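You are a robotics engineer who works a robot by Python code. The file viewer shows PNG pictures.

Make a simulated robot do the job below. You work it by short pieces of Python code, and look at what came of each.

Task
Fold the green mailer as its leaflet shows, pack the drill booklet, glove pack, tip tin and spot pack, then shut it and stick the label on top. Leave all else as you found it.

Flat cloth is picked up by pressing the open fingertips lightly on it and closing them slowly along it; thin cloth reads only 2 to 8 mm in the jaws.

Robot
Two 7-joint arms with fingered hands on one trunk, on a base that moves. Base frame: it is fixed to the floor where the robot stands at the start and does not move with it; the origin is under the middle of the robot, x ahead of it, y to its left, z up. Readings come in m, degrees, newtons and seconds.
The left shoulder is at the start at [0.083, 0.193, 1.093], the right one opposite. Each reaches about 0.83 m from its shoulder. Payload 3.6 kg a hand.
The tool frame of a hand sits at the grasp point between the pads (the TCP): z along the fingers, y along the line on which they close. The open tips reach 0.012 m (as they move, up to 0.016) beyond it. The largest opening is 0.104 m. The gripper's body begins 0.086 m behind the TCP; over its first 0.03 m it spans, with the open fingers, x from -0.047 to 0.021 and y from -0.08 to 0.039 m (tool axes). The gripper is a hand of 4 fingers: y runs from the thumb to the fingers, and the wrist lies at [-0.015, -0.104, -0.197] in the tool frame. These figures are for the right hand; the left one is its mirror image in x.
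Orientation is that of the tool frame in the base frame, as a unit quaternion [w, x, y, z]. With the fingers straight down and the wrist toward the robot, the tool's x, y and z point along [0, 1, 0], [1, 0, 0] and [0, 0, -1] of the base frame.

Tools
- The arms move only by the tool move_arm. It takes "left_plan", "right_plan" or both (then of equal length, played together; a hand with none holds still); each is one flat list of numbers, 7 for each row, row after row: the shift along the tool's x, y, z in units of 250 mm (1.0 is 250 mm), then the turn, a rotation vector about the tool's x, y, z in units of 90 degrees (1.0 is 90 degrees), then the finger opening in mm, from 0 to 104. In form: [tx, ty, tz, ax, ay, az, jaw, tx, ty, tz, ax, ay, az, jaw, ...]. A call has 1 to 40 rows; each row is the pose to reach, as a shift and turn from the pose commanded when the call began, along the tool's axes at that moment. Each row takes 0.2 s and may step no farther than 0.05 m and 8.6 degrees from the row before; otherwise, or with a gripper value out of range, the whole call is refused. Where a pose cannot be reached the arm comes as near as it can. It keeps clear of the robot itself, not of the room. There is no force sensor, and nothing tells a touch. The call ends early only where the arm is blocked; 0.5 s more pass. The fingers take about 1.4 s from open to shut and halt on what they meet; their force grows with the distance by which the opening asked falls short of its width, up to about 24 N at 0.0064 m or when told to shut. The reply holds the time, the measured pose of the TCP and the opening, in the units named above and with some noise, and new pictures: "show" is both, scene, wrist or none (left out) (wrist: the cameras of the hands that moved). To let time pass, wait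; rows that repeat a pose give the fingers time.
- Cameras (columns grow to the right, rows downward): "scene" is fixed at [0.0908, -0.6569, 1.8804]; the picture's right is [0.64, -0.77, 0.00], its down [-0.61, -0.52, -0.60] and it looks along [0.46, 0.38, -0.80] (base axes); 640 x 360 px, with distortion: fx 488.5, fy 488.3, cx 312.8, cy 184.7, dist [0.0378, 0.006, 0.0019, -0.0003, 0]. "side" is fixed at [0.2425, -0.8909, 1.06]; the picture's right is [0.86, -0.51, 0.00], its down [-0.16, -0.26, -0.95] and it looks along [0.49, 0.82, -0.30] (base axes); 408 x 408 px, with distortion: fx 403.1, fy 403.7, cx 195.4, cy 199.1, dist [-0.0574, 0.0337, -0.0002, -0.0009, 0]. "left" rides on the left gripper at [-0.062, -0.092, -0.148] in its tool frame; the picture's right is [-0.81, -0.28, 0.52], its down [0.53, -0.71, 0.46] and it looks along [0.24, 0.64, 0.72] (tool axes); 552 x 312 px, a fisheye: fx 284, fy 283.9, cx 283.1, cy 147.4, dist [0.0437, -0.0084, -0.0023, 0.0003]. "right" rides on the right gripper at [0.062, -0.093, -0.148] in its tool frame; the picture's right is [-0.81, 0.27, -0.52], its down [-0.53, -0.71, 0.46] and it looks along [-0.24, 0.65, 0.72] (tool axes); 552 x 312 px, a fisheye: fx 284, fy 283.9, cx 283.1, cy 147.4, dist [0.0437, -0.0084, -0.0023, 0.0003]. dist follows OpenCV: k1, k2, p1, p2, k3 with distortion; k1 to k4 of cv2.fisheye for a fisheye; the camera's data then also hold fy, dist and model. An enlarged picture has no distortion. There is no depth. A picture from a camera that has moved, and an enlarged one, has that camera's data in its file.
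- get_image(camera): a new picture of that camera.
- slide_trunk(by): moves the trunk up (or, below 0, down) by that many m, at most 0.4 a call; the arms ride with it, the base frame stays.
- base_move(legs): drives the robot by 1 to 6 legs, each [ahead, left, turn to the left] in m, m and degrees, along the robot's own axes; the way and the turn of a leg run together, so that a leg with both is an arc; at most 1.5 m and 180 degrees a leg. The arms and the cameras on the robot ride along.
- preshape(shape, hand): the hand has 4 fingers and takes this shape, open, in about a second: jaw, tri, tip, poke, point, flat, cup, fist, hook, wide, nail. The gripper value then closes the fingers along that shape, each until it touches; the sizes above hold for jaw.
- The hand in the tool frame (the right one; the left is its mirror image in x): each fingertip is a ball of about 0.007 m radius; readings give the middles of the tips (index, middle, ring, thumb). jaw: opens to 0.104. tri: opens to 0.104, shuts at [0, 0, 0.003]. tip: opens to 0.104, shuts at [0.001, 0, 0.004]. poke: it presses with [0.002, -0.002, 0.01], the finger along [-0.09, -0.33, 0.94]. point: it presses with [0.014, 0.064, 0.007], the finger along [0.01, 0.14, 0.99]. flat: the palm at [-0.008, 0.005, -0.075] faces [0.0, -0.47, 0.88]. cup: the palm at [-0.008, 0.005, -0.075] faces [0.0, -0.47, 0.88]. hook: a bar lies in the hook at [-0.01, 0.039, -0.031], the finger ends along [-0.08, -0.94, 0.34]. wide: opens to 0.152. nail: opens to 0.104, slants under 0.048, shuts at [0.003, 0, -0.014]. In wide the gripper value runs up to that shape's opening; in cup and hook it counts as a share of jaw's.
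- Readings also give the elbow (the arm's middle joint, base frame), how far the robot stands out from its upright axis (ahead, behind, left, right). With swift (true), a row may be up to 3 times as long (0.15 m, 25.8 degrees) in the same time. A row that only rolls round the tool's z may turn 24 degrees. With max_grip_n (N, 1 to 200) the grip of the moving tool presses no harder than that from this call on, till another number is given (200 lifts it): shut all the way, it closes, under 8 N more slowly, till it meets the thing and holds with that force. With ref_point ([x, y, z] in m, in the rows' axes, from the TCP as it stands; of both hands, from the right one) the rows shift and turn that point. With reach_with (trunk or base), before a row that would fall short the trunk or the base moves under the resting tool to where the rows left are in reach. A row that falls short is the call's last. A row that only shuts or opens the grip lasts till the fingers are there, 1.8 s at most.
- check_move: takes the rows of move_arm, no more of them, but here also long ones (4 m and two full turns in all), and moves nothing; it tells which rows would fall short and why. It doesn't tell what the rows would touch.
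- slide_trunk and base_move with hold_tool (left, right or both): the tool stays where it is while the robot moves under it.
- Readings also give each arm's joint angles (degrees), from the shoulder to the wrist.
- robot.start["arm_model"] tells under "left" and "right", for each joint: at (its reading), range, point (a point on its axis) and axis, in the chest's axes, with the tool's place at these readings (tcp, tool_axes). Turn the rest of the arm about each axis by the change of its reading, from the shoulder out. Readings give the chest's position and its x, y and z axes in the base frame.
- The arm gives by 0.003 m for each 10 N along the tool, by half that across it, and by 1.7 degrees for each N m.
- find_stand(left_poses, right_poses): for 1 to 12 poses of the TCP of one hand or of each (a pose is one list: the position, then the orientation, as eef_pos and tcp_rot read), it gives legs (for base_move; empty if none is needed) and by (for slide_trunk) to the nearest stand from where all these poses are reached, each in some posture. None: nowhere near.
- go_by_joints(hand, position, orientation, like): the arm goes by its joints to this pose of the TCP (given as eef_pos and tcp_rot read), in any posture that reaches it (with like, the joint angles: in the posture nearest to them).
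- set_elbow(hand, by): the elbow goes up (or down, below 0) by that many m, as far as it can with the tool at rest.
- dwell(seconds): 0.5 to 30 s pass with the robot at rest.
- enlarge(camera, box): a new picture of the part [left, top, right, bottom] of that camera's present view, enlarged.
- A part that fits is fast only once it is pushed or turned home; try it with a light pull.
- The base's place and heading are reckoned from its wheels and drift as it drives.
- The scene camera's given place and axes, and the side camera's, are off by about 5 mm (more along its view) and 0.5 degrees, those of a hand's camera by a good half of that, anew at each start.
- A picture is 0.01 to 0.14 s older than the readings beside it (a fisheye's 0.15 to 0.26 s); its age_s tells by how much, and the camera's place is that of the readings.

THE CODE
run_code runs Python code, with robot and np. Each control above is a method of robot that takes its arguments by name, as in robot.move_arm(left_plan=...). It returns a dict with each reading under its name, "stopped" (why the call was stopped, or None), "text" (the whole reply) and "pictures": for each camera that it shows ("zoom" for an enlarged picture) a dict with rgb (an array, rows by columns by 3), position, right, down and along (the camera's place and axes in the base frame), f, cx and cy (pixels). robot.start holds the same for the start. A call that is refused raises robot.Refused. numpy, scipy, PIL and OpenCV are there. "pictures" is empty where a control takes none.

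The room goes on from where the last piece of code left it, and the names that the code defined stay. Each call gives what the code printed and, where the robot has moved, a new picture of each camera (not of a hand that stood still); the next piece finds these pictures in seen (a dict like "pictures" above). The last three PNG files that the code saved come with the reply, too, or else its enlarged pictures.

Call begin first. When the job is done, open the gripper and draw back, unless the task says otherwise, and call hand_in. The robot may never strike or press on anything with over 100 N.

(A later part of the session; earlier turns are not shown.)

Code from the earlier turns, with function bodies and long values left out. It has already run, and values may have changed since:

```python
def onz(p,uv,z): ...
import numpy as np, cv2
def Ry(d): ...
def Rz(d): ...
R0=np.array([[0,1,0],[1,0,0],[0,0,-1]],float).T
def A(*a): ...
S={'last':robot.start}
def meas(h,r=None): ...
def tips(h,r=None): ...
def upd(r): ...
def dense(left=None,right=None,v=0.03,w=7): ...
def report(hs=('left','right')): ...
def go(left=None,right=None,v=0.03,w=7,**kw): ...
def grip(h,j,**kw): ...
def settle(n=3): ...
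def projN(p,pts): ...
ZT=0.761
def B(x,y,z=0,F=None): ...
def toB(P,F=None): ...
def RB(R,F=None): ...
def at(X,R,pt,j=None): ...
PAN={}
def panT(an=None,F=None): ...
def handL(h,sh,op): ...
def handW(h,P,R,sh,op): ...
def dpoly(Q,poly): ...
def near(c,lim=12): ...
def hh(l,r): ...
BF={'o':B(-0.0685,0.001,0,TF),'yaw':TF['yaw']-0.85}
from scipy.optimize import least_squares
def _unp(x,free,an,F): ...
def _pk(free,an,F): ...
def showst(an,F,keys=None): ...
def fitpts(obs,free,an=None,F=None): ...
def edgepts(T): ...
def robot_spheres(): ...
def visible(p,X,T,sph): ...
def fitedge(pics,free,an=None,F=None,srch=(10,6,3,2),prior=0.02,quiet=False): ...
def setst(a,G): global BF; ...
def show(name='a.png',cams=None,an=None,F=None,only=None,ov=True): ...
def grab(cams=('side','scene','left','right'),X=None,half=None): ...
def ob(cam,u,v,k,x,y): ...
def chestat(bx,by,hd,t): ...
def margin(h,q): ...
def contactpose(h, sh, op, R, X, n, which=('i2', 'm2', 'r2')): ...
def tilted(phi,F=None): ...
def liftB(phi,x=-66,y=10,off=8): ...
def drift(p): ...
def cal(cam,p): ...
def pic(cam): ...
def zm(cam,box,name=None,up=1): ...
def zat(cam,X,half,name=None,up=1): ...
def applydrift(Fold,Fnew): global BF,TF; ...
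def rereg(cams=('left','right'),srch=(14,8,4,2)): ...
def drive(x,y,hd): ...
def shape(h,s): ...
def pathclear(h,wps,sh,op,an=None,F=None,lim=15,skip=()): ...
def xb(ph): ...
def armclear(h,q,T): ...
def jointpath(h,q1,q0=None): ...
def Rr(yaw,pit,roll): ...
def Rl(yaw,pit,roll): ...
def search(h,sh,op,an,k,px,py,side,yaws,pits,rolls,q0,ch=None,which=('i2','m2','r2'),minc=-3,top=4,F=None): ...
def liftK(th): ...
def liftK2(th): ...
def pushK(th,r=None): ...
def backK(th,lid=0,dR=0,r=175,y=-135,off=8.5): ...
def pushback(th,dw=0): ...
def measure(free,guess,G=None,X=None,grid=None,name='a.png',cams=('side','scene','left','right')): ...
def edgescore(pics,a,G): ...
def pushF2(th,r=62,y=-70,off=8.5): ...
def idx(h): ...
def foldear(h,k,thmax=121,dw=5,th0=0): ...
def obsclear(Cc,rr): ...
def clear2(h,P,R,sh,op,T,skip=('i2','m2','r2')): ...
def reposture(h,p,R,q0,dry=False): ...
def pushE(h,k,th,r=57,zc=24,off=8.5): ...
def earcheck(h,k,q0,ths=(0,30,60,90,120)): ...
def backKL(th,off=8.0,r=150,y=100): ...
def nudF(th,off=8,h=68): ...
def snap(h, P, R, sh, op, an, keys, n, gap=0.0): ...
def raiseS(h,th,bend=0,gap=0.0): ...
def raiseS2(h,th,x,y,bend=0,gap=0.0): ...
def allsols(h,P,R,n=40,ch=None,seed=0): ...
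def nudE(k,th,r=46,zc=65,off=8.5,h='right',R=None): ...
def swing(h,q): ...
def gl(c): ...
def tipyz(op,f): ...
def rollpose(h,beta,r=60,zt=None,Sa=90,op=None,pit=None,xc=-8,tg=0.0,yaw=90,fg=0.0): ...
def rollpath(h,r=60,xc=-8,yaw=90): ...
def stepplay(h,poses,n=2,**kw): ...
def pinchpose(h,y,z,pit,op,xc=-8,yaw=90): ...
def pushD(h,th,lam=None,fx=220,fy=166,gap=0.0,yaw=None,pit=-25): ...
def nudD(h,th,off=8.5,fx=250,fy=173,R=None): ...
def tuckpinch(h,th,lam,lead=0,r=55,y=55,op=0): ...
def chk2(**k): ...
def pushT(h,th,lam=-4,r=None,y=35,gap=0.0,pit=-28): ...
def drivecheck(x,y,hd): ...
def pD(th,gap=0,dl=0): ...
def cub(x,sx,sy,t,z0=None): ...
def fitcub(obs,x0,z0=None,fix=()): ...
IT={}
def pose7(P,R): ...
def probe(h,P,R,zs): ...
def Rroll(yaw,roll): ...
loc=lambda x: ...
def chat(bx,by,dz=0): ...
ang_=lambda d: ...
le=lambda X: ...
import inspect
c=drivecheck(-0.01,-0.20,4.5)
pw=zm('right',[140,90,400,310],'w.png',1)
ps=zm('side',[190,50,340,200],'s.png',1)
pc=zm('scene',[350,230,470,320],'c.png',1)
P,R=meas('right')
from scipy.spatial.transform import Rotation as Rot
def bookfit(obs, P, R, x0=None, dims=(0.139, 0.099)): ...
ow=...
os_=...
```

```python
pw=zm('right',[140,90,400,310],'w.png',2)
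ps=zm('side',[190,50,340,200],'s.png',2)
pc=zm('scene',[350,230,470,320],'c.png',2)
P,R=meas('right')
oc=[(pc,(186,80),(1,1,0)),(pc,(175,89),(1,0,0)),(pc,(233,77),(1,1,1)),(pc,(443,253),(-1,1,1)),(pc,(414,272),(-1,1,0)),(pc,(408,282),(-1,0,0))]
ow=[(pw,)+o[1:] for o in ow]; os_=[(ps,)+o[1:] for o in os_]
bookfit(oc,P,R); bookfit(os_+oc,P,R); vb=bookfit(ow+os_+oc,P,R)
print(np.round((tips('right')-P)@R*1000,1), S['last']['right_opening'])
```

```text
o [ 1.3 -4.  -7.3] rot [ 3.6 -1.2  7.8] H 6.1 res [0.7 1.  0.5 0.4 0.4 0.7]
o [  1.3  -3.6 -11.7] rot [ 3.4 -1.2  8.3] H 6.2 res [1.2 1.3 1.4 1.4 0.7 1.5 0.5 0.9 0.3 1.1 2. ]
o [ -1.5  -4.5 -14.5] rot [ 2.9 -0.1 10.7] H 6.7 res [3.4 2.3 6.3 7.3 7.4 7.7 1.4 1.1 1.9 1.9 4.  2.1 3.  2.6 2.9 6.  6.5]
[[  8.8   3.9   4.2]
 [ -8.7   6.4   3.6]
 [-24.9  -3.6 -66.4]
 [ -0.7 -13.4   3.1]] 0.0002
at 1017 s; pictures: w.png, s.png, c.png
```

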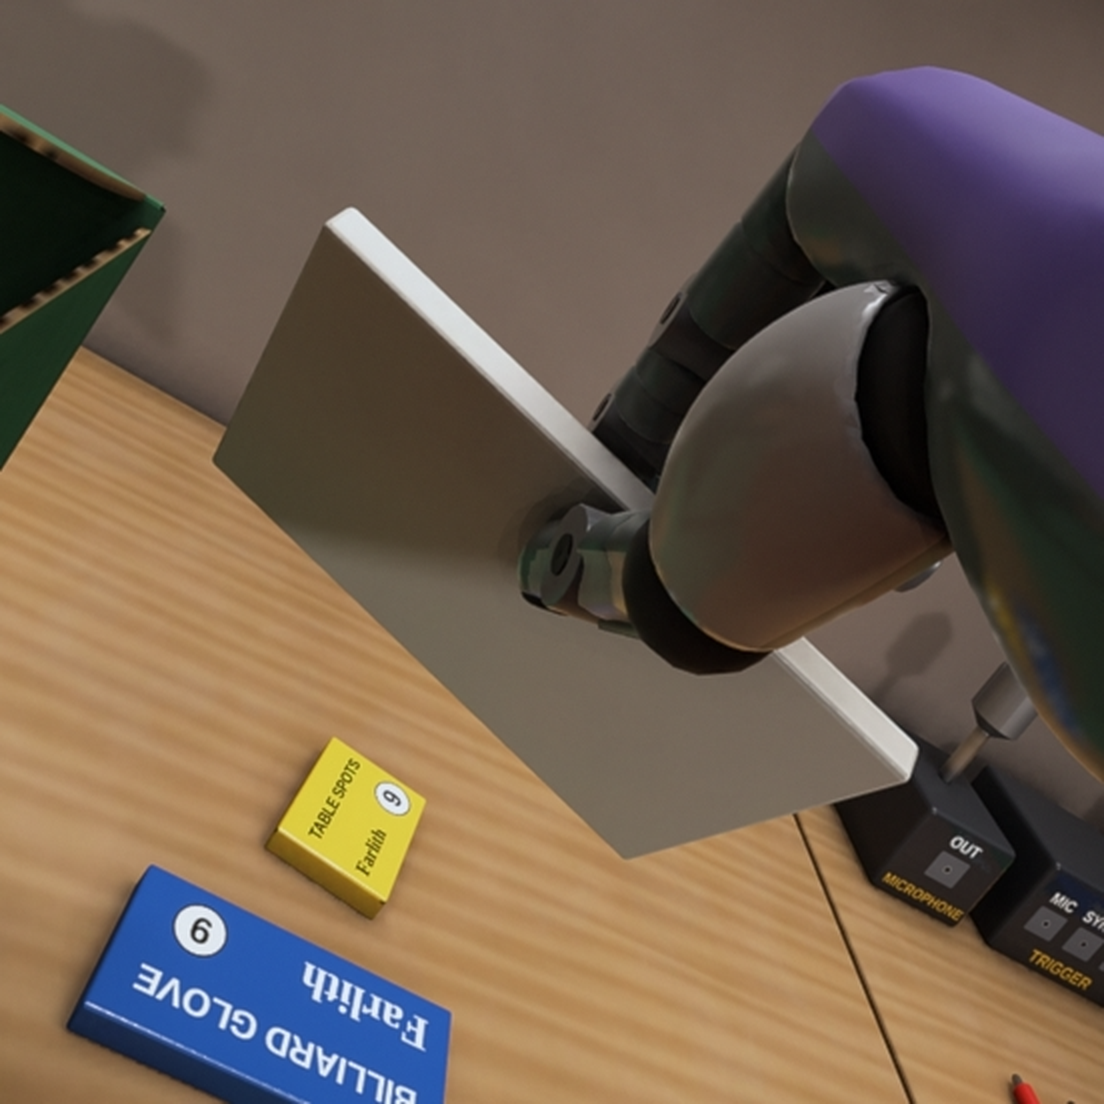

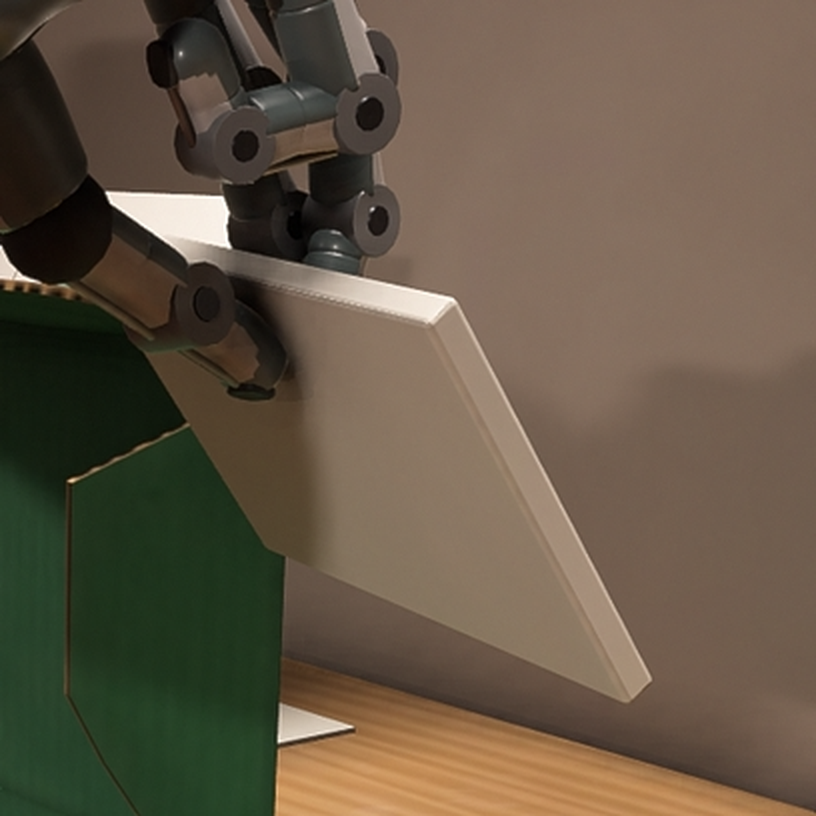

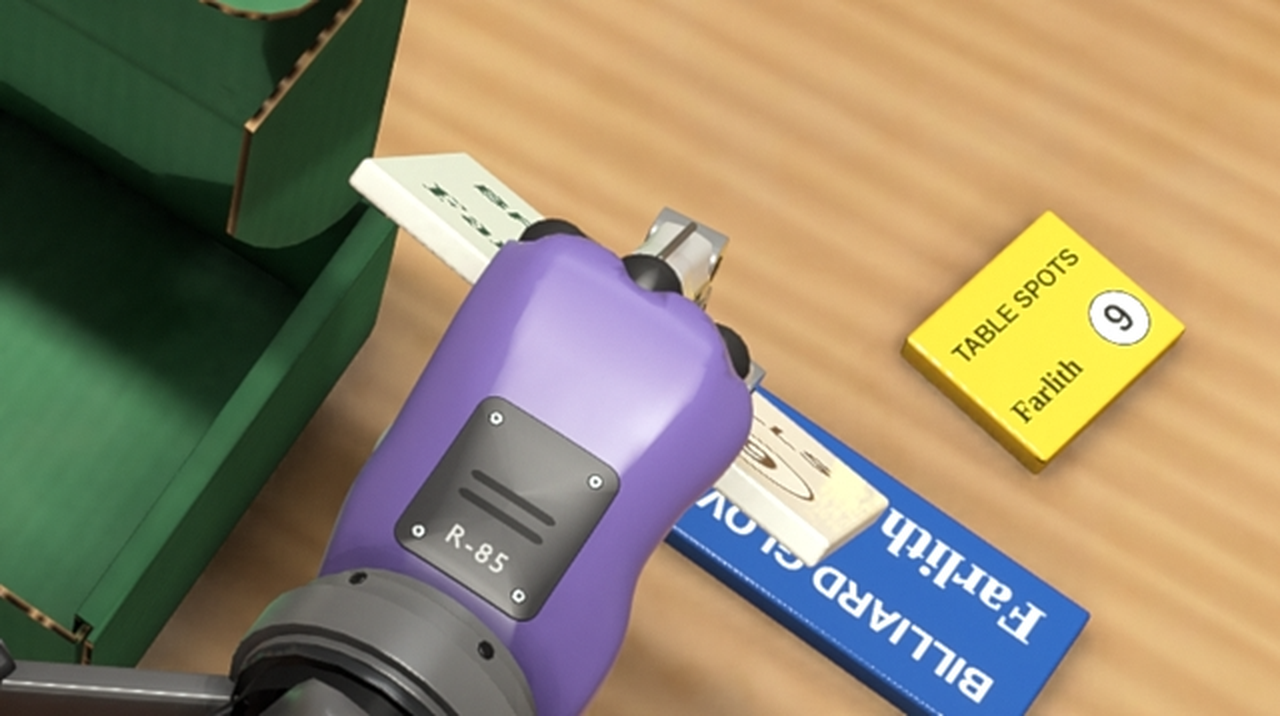

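```python
for i in range(3):
    upd(robot.dwell(seconds=0.5)); P,R=meas('right'); print(np.round((tips('right')-P)@R*1000,1).tolist(), S['last']['right_opening'])
for d in [(0.139,0.099),(0.139,0.105),(0.145,0.099),(0.132,0.099)]:
    print(d); bookfit(ow,P,R,dims=d); bookfit(os_+oc,P,R,dims=d)
pw2=zm('right',[140,90,400,310],'w.png',1); ps2=zm('side',[190,50,340,200],'s.png',1)
```

```text
[[9.2, 4.8, 4.6], [-8.9, 5.9, 3.5], [-24.9, -3.6, -66.4], [-1.6, -12.6, 2.3]] 0.0002
[[9.0, 1.5, 3.5], [-11.7, 5.1, 2.6], [-24.9, -3.6, -66.4], [-2.8, -14.2, 2.5]] 0.0002
[[9.0, 1.5, 3.5], [-11.7, 5.1, 2.6], [-24.9, -3.6, -66.4], [-2.8, -14.2, 2.5]] 0.0002
(0.139, 0.099)
o [  1.6  -5.4 -13.7] rot [ 2.3 -3.9 17.9] H 6.1 res [0.3 0.1 0.5 0.3 0.2 0.1]
o [  1.3  -3.6 -11.7] rot [ 3.3 -1.1  8.2] H 6.2 res [1.2 1.3 1.4 1.4 0.7 1.5 0.5 0.9 0.3 1.1 2. ]
(0.139, 0.105)
o [  1.9  -5.5 -14. ] rot [ 1.  -4.4 18. ] H 6.0 res [0.2 0.2 0.9 1.1 0.3 0.4]
o [  0.6  -3.1 -14.9] rot [3.  0.1 8.4] H 5.9 res [2.7 2.2 3.4 3.7 0.3 1.9 0.3 2.3 1.6 1.8 2.1]
(0.145, 0.099)
o [-1.2 -1.5 -7.4] rot [ 3.2 -3.5 17.7] H 6.5 res [0.4 0.3 1.3 1.  0.3 0.2]
o [  2.6  -3.7 -11.5] rot [ 3.4 -1.9  8.4] H 6.2 res [1.5 1.7 3.1 3.1 1.6 5.6 4.2 3.3 3.3 2.8 2.9]
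(0.132, 0.099)
o [  4.9 -10.  -21. ] rot [ 1.2 -4.3 18. ] H 5.8 res [0.2 0.2 0.7 1.  0.3 0.3]
o [ -0.1  -3.5 -11.6] rot [ 3.2 -0.2  8. ] H 6.2 res [0.8 0.7 0.6 0.7 0.6 3.3 4.8 2.1 3.8 2.2 3.2]
at 1018 s; pictures: scene, side, w.png, s.png
```

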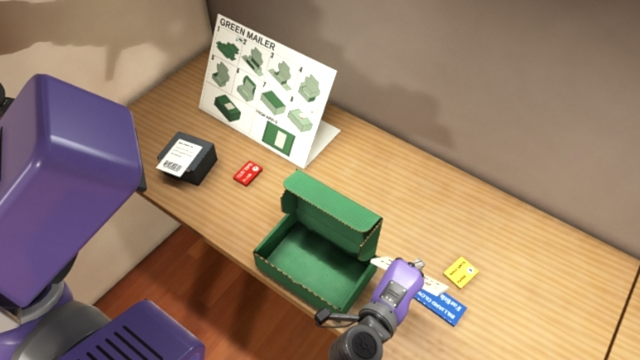

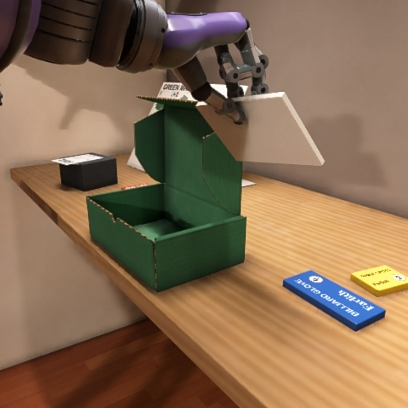

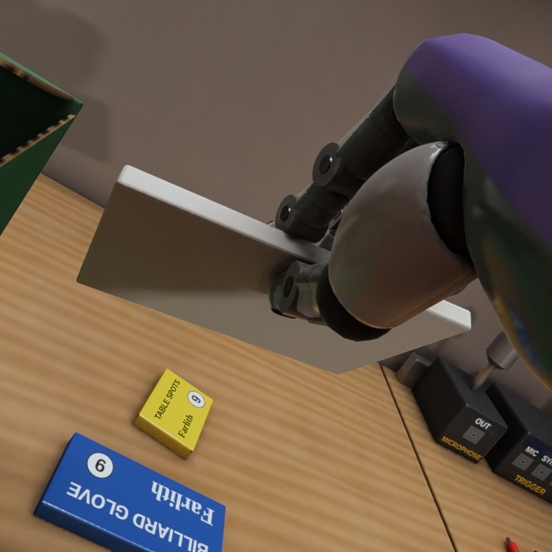

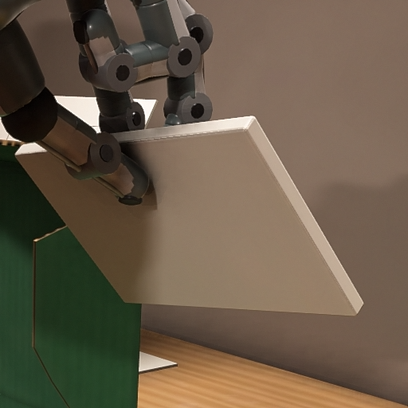

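```python
ow=[(pw2,(118,181),(1,0,0)),(pw2,(127,165),(1,1,0)),(pw2,(76,281),(1,0,1)),(pw2,(337,374),(-1,0,1)),(pw2,(471,330),(-1,0,0)),(pw2,(470,311),(-1,1,0))]
os_=[(ps2,(246,128),(-1,0,0)),(ps2,(254,117),(-1,1,0)),(ps2,(355,316),(-1,0,1)),(ps2,(364,304),(-1,1,1)),(ps2,(126,303),(1,0,1)),(ps2,(15,152),(1,0,0))]
vb=bookfit(ow,P,R); bookfit(os_,P,R); bookfit(ow+os_,P,R)
print(PAN.keys()); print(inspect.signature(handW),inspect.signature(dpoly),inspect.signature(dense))
Cc,rr,nm=handL('right','tri',35)
for c,r_,n in zip(Cc,rr,nm): print(n,np.round(c*1000).astype(int).tolist(),round(r_*1000),end='; ')
```

```text
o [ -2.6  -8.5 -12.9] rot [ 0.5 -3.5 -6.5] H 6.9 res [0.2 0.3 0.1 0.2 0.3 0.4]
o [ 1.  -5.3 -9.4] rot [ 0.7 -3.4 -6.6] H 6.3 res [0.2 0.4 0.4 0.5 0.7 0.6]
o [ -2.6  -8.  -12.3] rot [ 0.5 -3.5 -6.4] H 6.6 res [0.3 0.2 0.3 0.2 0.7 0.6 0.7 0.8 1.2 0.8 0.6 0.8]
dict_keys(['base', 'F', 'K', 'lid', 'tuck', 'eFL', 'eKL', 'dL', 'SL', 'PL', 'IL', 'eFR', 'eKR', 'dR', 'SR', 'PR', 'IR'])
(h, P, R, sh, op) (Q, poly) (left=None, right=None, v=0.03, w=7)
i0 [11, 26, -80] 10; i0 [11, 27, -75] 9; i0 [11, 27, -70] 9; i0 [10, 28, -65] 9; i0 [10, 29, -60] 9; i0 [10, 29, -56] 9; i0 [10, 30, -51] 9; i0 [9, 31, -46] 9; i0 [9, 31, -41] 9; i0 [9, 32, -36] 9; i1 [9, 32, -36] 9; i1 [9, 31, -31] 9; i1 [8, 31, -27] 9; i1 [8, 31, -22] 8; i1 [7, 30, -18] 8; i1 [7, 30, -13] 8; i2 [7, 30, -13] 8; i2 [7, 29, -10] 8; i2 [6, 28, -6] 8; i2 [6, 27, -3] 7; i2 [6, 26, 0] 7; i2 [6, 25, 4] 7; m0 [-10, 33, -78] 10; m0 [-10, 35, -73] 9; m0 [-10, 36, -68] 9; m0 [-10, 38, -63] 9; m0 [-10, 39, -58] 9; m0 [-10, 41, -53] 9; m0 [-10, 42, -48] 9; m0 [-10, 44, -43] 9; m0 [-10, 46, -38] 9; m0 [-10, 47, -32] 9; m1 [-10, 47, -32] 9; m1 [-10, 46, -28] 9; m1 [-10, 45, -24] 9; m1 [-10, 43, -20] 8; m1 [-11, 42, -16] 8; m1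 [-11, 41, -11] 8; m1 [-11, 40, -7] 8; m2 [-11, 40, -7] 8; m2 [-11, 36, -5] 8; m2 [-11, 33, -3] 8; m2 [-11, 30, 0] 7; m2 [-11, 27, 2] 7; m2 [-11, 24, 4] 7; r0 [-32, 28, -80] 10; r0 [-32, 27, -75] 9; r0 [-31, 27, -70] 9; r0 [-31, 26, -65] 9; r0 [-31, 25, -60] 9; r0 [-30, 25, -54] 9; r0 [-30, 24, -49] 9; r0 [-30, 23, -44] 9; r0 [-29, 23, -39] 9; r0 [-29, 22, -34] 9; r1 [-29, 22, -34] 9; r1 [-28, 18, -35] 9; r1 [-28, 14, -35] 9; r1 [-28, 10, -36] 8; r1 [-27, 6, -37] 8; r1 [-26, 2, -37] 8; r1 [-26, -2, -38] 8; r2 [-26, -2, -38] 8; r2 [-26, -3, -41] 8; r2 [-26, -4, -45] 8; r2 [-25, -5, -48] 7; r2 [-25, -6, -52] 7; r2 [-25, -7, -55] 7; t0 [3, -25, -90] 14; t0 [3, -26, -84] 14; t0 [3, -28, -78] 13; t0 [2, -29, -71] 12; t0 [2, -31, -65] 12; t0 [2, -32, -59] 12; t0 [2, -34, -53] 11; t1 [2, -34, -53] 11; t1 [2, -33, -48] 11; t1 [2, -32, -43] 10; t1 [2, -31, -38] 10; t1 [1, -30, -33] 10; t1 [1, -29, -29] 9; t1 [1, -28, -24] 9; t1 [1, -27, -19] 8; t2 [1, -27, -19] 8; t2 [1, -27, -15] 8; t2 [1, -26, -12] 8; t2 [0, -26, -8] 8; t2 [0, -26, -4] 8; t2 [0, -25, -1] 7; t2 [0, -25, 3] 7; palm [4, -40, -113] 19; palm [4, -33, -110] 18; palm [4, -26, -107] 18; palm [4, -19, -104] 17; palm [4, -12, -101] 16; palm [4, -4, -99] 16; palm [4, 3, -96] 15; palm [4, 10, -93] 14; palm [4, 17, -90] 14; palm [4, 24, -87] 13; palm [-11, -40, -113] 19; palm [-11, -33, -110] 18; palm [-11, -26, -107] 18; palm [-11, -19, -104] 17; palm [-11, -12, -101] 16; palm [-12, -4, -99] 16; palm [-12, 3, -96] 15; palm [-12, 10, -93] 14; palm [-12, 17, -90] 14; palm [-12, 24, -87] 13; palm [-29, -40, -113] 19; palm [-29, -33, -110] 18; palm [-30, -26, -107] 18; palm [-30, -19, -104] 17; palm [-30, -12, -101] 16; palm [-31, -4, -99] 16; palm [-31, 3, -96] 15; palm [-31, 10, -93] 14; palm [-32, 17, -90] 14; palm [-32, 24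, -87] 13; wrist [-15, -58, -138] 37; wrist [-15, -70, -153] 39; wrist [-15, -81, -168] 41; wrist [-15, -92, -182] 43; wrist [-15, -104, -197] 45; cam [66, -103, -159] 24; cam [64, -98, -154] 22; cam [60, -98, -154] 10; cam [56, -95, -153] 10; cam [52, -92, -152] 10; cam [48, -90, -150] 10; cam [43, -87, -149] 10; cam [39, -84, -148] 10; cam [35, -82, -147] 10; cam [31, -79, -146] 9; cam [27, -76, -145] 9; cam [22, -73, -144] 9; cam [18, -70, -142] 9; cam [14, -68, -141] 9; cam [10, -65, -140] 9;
at 1018 s; pictures: none, as the robot has not moved
```

```python
def bookpts(P,R,v,roll=0):
    g=np.array([[s*0.0695,t*v[6],f*0.099] for s in np.linspace(-1,1,15) for t in(0,1) for f in np.linspace(0,1,11)])
    return (v[:3]+g@Rot.from_rotvec(v[3:6]).as_matrix().T)@Rz(roll).T@R.T+P
def ptclear(W,T=None,skip=()):
    T=T or panT(); return min((round(float(dpoly((W-T[k][1])@T[k][0],PAN[k][3]).min()-0.001)*1000,1),k) for k in PAN if k not in skip)
def Rbk(p): return RB(Ry(-p)@R0)@Ry(3.5)
wp=[(B(-0.065,-0.21,0.21),Rbk(27),None),(B(-0.065,-0.03,0.19),Rbk(27),None),(B(-0.01,-0.027,0.115),Rbk(32),None)]
print(chk2(right=wp)); pathclear('right',wp,'tri',6)
D=dense(right=wp,v=0.015,w=6)['right']; T=panT()
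for roll in(0,25,-8): print(roll,min(ptclear(bookpts(p,R_,vb,roll),T) for p,R_,_ in D))
```

```text
every row is in reach /8
right min clearance (40.2, 'dR', 'r0') at 24 of 25
0 (15.9, 'IR')
25 (19.6, 'PR')
-8 (16.9, 'IR')
at 1018 s; pictures: scene, side
```

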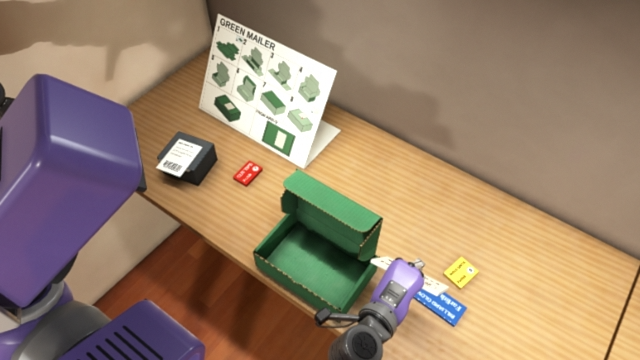

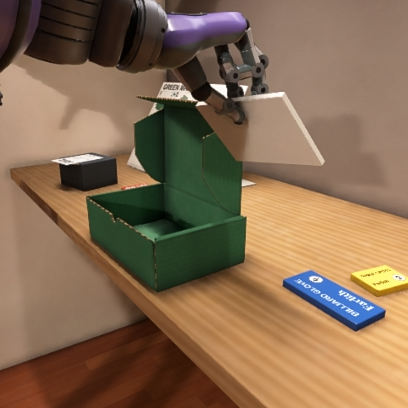

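```python
go(right=wp,v=0.015,w=4); settle(1)
P,R=meas('right'); print(np.round(toB(P)*1000,1),np.round((tips('right')-P)@R*1000,1).tolist())
pw=zm('right',[120,90,400,310],'w.png',1); pc=zm('scene',[240,200,400,320],'c.png',1); ps=zm('side',[70,100,270,300],'s.png',1)
```

```text
R p [ 0.5191 -0.3231  0.8757] err mm [ 1.1 -1.5 -0.3] deg [ 0.3  0.1 -0.1] open 0.0002 q [ 28  39 -34 116 -18 -46  63] elb [ 0.12 -0.57  0.98]
[ -9.  -28.7 114.5] [[8.8, 3.9, 3.5], [-6.6, 3.6, 1.3], [-24.9, -3.6, -66.4], [0.9, -12.2, 3.5]]
at 1024 s; pictures: scene, right, side, w.png, c.png, s.png
```

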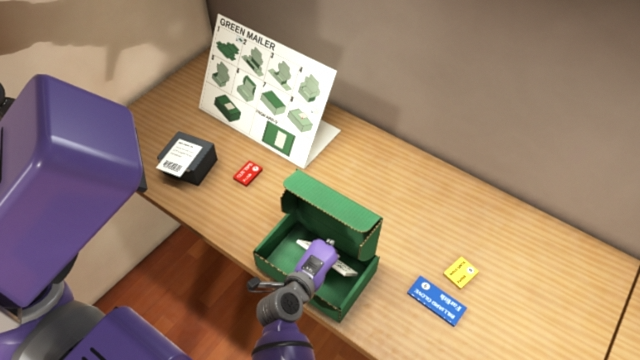

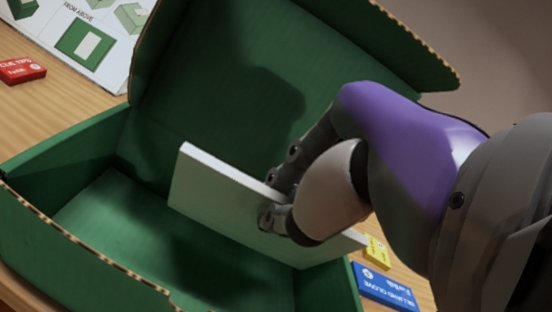

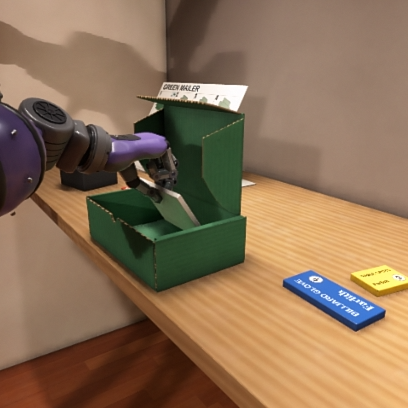

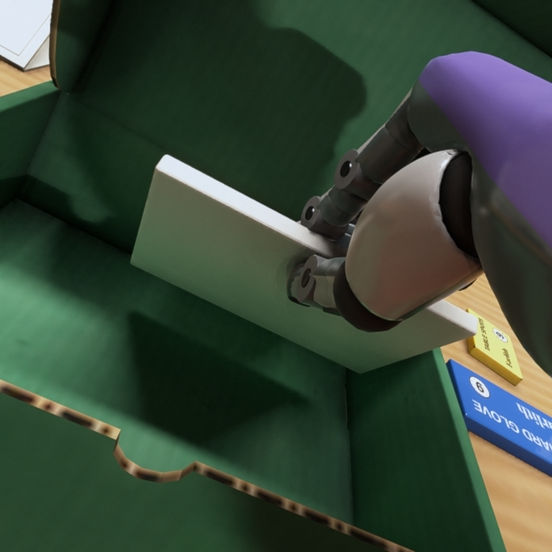

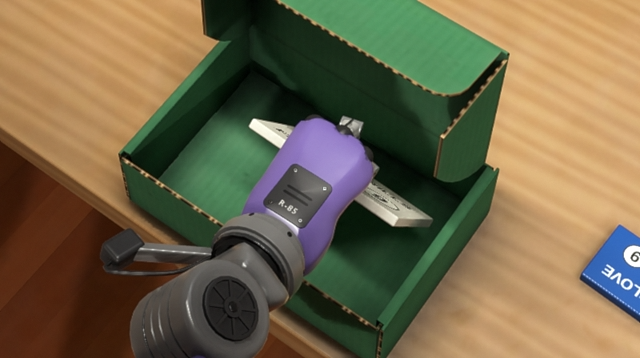

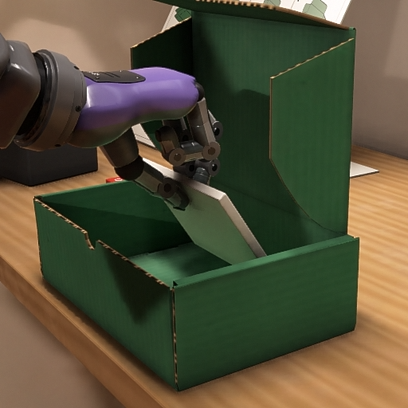

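```python
ow=[(pw,(156,168),(1,0,0)),(pw,(165,154),(1,1,0)),(pw,(131,263),(1,0,1)),(pw,(360,373),(-1,0,1)),(pw,(476,334),(-1,0,0)),(pw,(477,317),(-1,1,0))]
vb=bookfit(ow,P,R)
Rrel=Rot.from_rotvec(vb[3:6]).as_matrix()
Rh=RB(Ry(-35)@R0)@Rrel.T
far=vb[:3]+Rrel@A(0,0,0.099)
tgt=at(B(0.068,-0.029,0.0025),Rh,far)
print(np.round(toB(tgt[0])*1000,1),np.round(Rot.from_matrix((RB(R0)).T@Rh).as_rotvec(degrees=True),1))
print(chk2(right=[tgt])); pathclear('right',[tgt],'tri',36)
W=bookpts(tgt[0],tgt[1],vb); print(np.round(toB(W).min(0)*1000),np.round(toB(W).max(0)*1000),ptclear(W,skip=('base',)))
```

```text
o [  3.2  -9.1 -12.8] rot [-0.8 -6.8  0.3] H 6.9 res [0.2 0.2 0.1 0.2 0.2 0.2]
[ 26.2 -30.6  77.9] [-34.1   6.5  -2.4]
every row is in reach /1
right min clearance (16.1, 'lid', 'm1') at 3 of 4
[ 11. -99.   2.] [74. 41. 88.] (5.9, 'K')
at 1024 s; pictures: scene, side
```

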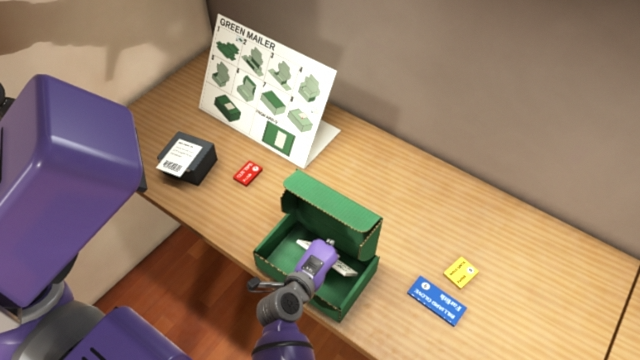

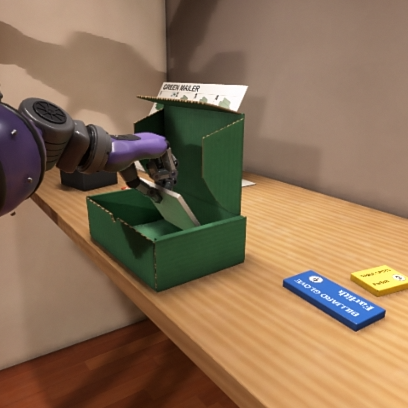

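```python
go(right=[tgt],v=0.008,w=3)
grip('right',22,max_grip_n=200); settle(1)
P,R=meas('right'); print(np.round(toB(P)*1000,1),np.round(toB(tips('right'))*1000,1).tolist())
pw=zm('right',[120,90,400,310],'w.png',1); pc=zm('scene',[240,200,400,320],'c.png',1); ps=zm('side',[70,100,270,300],'s.png',1)
```

```text
R p [ 0.5534 -0.3219  0.8398] err mm [-0.9  0.   0.9] deg [-0.2  0.   0. ] open 0.0002 q [ 30  34 -33 102 -22 -32  65] elb [ 0.13 -0.54  0.97]
R p [ 0.5533 -0.3219  0.8399] err mm [-1.  0.  1.] deg [-0.2  0.   0. ] open 0.0242 q [ 30  34 -33 102 -22 -32  66] elb [ 0.13 -0.54  0.97]
[ 25.1 -30.6  78.9] [[41.2, -20.9, 87.3], [41.8, -38.9, 85.1], [-9.7, -61.6, 118.0], [7.9, -29.0, 64.2]]
at 1028 s; pictures: scene, right, side, w.png, c.png, s.png
```

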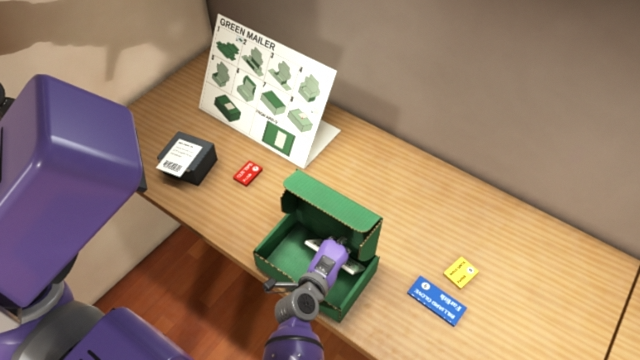

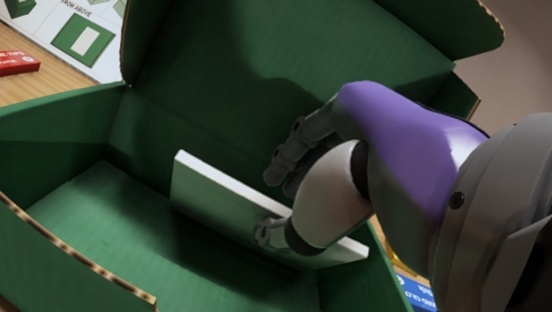

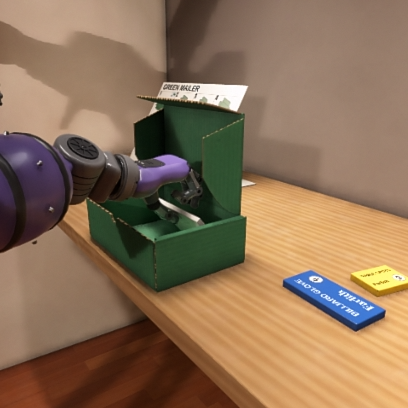

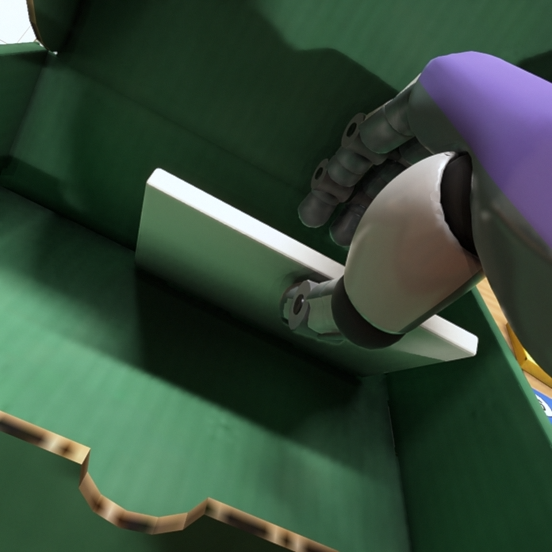

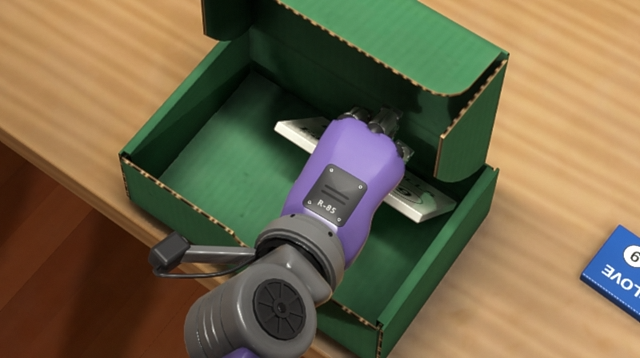

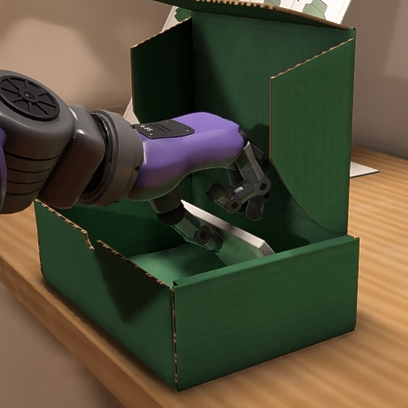

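```python
ow=[(pw,(148,181),(1,0,0)),(pw,(158,168),(1,1,0)),(pw,(135,264),(1,0,1)),(pw,(364,377),(-1,0,1)),(pw,(475,355),(-1,0,0)),(pw,(478,339),(-1,1,0))]
vb=bookfit(ow,P,R); Rrel=Rot.from_rotvec(vb[3:6]).as_matrix()
for s in(1,-1):
    for f in(0,1): print(s,f,np.round(toB(P+R@(vb[:3]+Rrel@A(s*0.0695,0,f*0.099)))*1000,1))
th=(tips('right')[3]-P)@R; print(th)
def thp(x,z,p,y=-0.029,op=None,th=th): return at(B(x/1000,y,z/1000),RB(Ry(-p)@R0),th,op)
th2=th+A(0,-0.005,0)
wp=[thp(-8,46,32),thp(-20,27,28),thp(-28,13,24),thp(-33,11,20),thp(-39,11,16)]
print(chk2(right=wp)); cs=pathclear('right',wp,'tri',24); print([c[:3] for c in cs[-6:]])
```

```text
o [  3.  -14.  -11.3] rot [-4.7 -7.6  1.4] H 6.3 res [0.2 0.1 0.3 0.4 0.3 0.1]
1 0 [ 8.8 40.4 80.7]
1 1 [70.8 38.9  3.5]
-1 0 [  5.3 -98.6  80.6]
-1 1 [  67.3 -100.1    3.4]
[ 0.0015 -0.0225  0.0027]
every row is in reach /5
right min clearance (2.3, 'base', 't2') at 7 of 8
[(17.5, 'F', 't0'), (10.6, 'F', 't0'), (7.0, 'F', 't0'), (3.3, 'F', 't0'), (2.5, 'base', 't2'), (2.3, 'base', 't2')]
at 1028 s; pictures: scene, side
```

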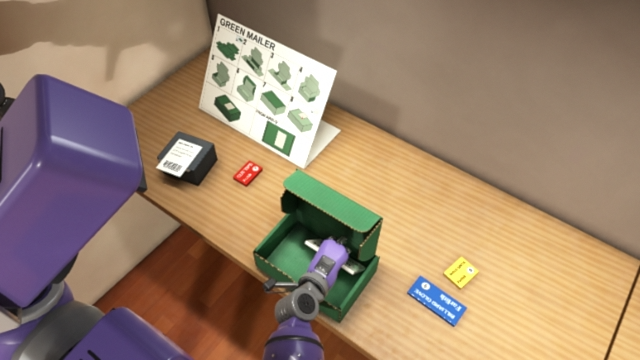

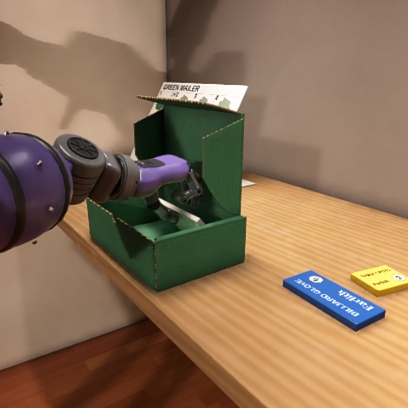

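```python
wp=[thp(-8,46,31,op=28),thp(-20,27,26,op=34),thp(-26,13,21,op=34)]
cs=pathclear('right',wp,'tri',34); print([c[:3] for c in cs[-4:]])
go(right=wp,v=0.007,w=2.5); settle(1)
P,R=meas('right'); print(np.round(toB(P)*1000,1),np.round(toB(tips('right'))*1000,1).tolist())
pw=zm('right',[120,90,400,310],'w.png',1); pc=zm('scene',[240,200,400,320],'c.png',1)
```

```text
right min clearance (2.9, 'base', 't2') at 5 of 6
[(17.4, 'F', 't0'), (11.7, 'F', 't0'), (9.7, 'F', 't0'), (2.9, 'base', 't2')]
R p [ 0.5229 -0.3251  0.7851] err mm [ 0.6 -0.4  0.5] deg [0.2 0.3 0. ] open 0.0328 q [ 32  33 -39 100 -14 -46  58] elb [ 0.14 -0.54  0.97]
[ -5.4 -31.   23.9] [[18.7, -22.1, 29.1], [18.4, -39.9, 27.9], [-31.6, -55.9, 72.9], [-29.1, -30.5, 11.8]]
at 1031 s; pictures: scene, right, side, w.png, c.png
```

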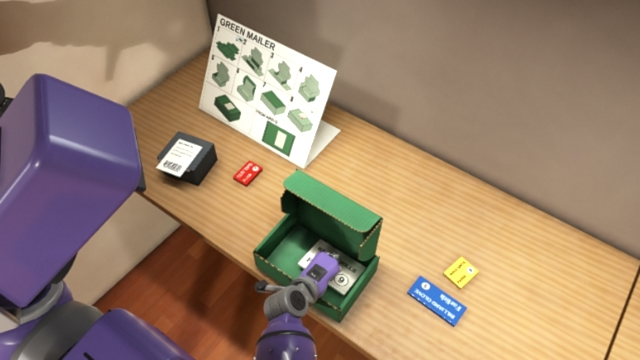

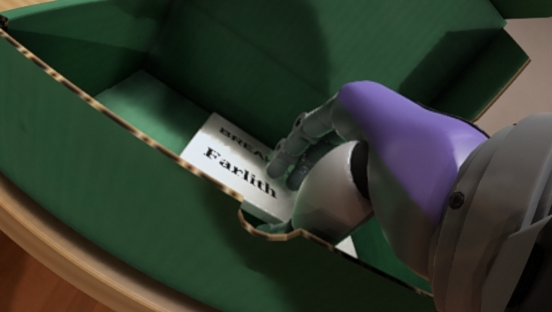

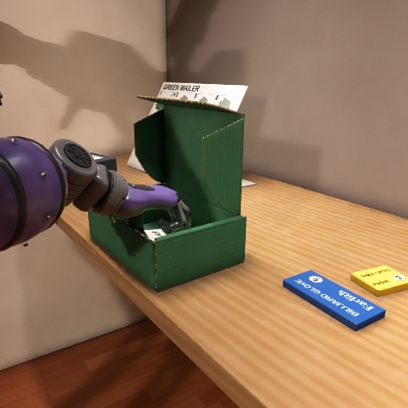

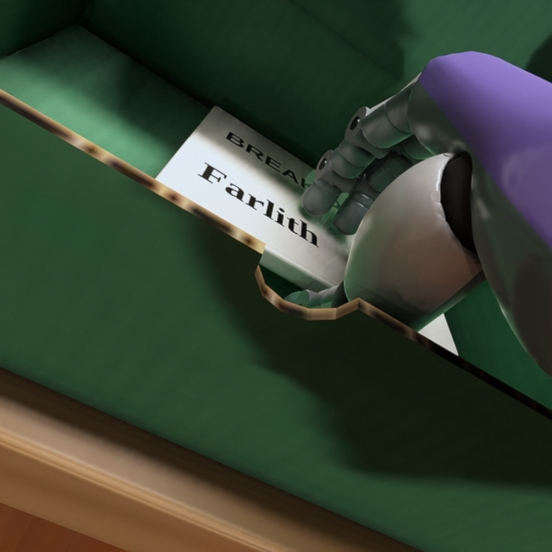

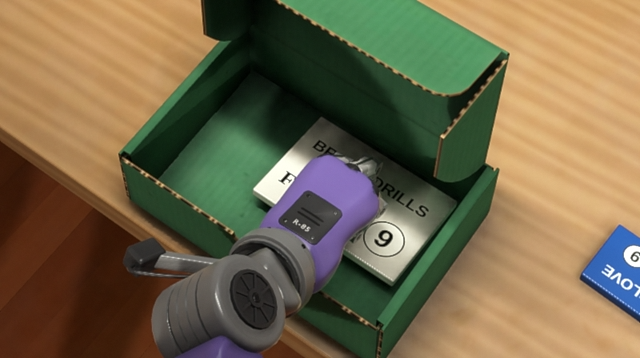

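```python
th3=(tips('right')[3]-P)@R
wp=[thp(-34,11.5,17,th=th3),thp(-41,11.5,12,th=th3)]
cs=pathclear('right',wp,'tri',34); print([c[:3] for c in cs[-4:]])
T=panT(); print([ (k,round(float((dpoly((handW('right',wp[-1][0],wp[-1][1],'tri',34)[0]-T[k][1])@T[k][0],PAN[k][3])-handW('right',wp[-1][0],wp[-1][1],'tri',34)[1]).min()*1000),1)) for k in('F','tuck','lid')])
go(right=wp,v=0.004,w=2); settle(1)
P,R=meas('right'); print(np.round(toB(P)*1000,1),np.round(toB(tips('right'))*1000,1).tolist())
pw=zm('right',[120,90,400,310],'w.png',1); pc=zm('scene',[240,200,400,320],'c.png',1)
```

```text
right min clearance (2.7, 'base', 't2') at 1 of 2
[(2.9, 'base', 't2'), (2.7, 'base', 't2')]
[('F', 9.9), ('tuck', 120.0), ('lid', 51.7)]
R p [ 0.5126 -0.3256  0.7815] err mm [ 0.2 -1.   0.6] deg [ 0.1 -0.   0.1] open 0.0365 q [ 36  35 -41 101  -1 -53  52] elb [ 0.16 -0.54  0.98]
[-16.  -30.7  21. ] [[8.6, -21.7, 22.5], [8.1, -39.5, 21.3], [-34.5, -55.5, 73.4], [-42.9, -30.9, 12.2]]
at 1033 s; pictures: scene, right, side, w.png, c.png
```

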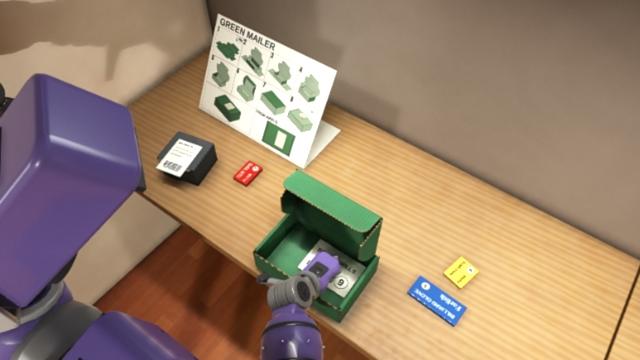

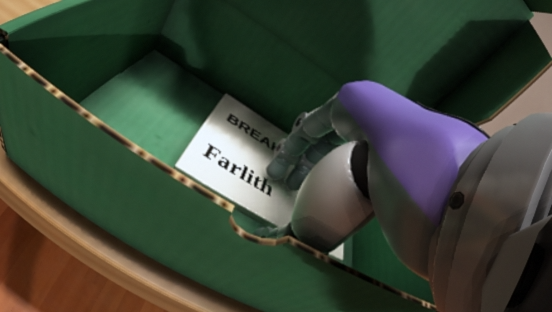

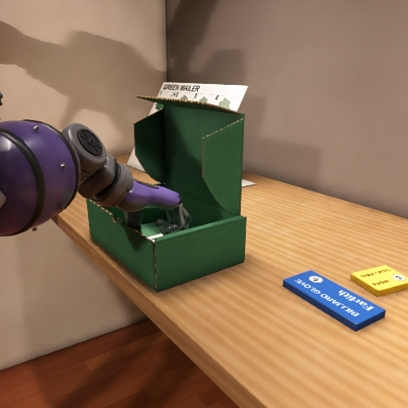

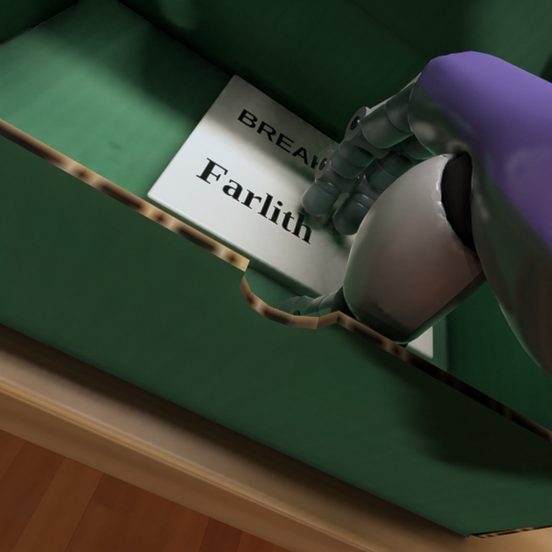

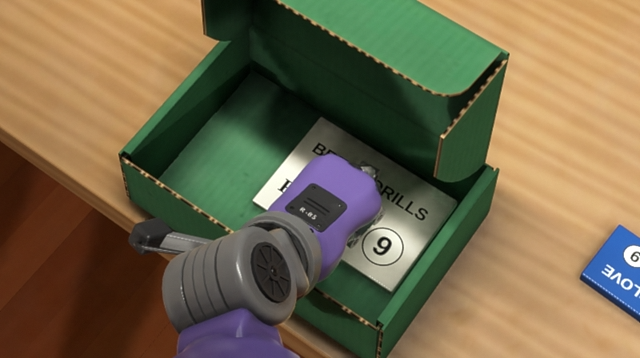

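```python
Rr=RB(Ry(-10)@R0)
wp=[(B(-0.018,-0.031,0.05),Rr,None),(B(-0.03,-0.031,0.11),Rr,None),(B(-0.04,-0.031,0.135),Rr,None),(B(-0.04,-0.22,0.135),Rr,None),(B(0.07,-0.28,0.11),RB(R0),None)]
print(chk2(right=wp)); cs=pathclear('right',wp,'tri',34)
if min(c[0] for c in cs[2:])>8:
    go(right=wp,v=0.025,w=5); shape('right','jaw')
    pc=zm('scene',[240,200,400,320],'c.png',1)
print(IT)
```

```text
every row is in reach /11
right min clearance (3.2, 'dR', 'm0') at 13 of 32
{'book': array([ 0.485 , -0.7387,  3.0538,  0.1004,  0.1418,  0.008 ]), 'glove': array([ 0.8791, -0.5143, 11.1648,  0.1304,  0.0571,  0.0107]), 'spot': array([ 0.7474, -0.5689, -8.5345,  0.0694,  0.0535,  0.0086])}
at 1033 s; pictures: scene, side
```

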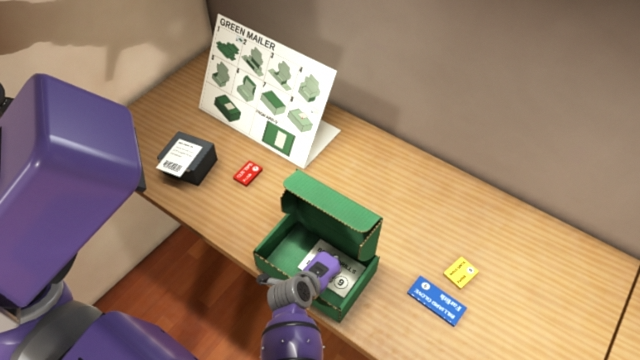

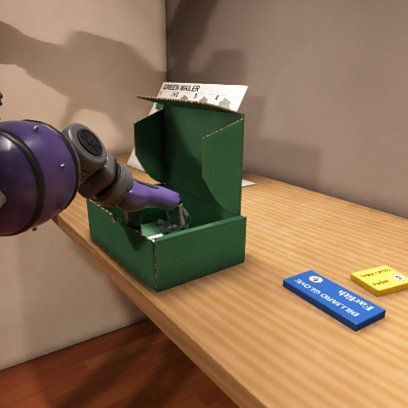

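```python
wp=[(B(-0.018,-0.031,0.05),Rr,None),(B(-0.035,-0.031,0.11),Rr,None),(B(-0.065,-0.031,0.135),Rr,None),(B(-0.065,-0.24,0.135),Rr,None),(B(0.07,-0.28,0.11),RB(R0),None)]
print(chk2(right=wp)); cs=pathclear('right',wp,'tri',34); print([c[0] for c in cs])
if min(c[0] for c in cs[2:])>8:
    go(right=wp,v=0.025,w=5); shape('right','jaw')
    pc=zm('scene',[240,200,400,320],'c.png',1)
```

```text
every row is in reach /11
right min clearance (9.3, 'F', 't0') at 0 of 35
[9.3, 10.1, 14.2, 16.3, 18.4, 19.6, 20.5, 24.5, 26.0, 31.9, 40.7, 40.7, 39.7, 31.5, 27.6, 29.5, 36.4, 40.9, 46.4, 55.0, 65.6, 77.5, 89.4, 102.0, 115.2, 117.6, 116.6, 114.6, 112.5, 110.4, 108.3, 106.2, 104.2, 99.8, 95.7]
R p [ 0.622  -0.5678  0.8701] err mm [ 1.5 -1.5 -0.9] deg [0.2 0.  0.1] open 0.0321 q [ 63  50 -36  66  58 -52   2] elb [ 0.23 -0.6   1.09]
at 1040 s; pictures: scene, right, side, c.png
```

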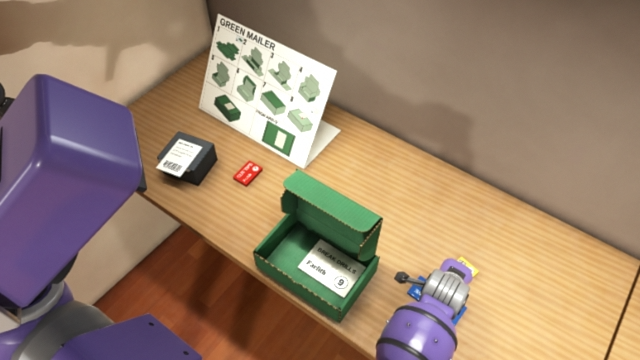

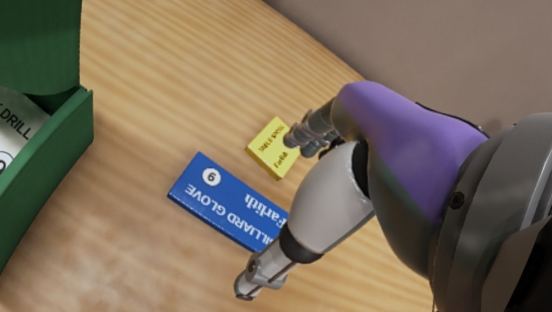

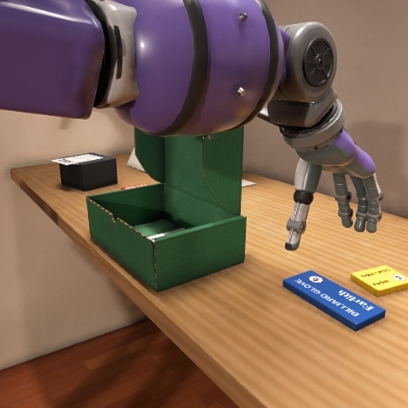

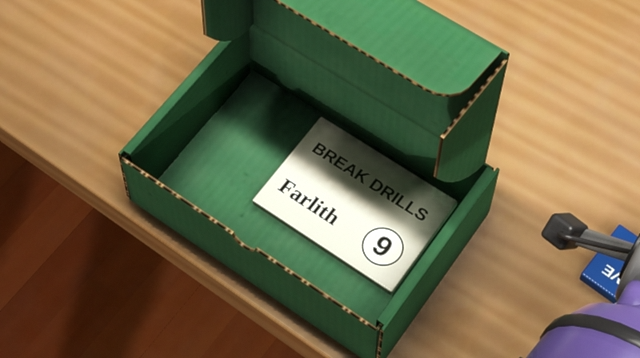

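```python
print(np.round(toB(onz(pc,[(322,117),(457,201),(391,292),(253,200)],ZT+0.0085))*1000,1))
pw=zm('right',[150,100,320,270],'w.png',1); ps=zm('side',[268,230,408,370],'s.png',2)
```

```text
[[  74.9   37.8    8.5]
 [  75.1 -100.2    8.5]
 [ -24.6 -100.5    8.5]
 [ -24.    38.3    8.5]]
at 1040 s; pictures: w.png, s.png
```

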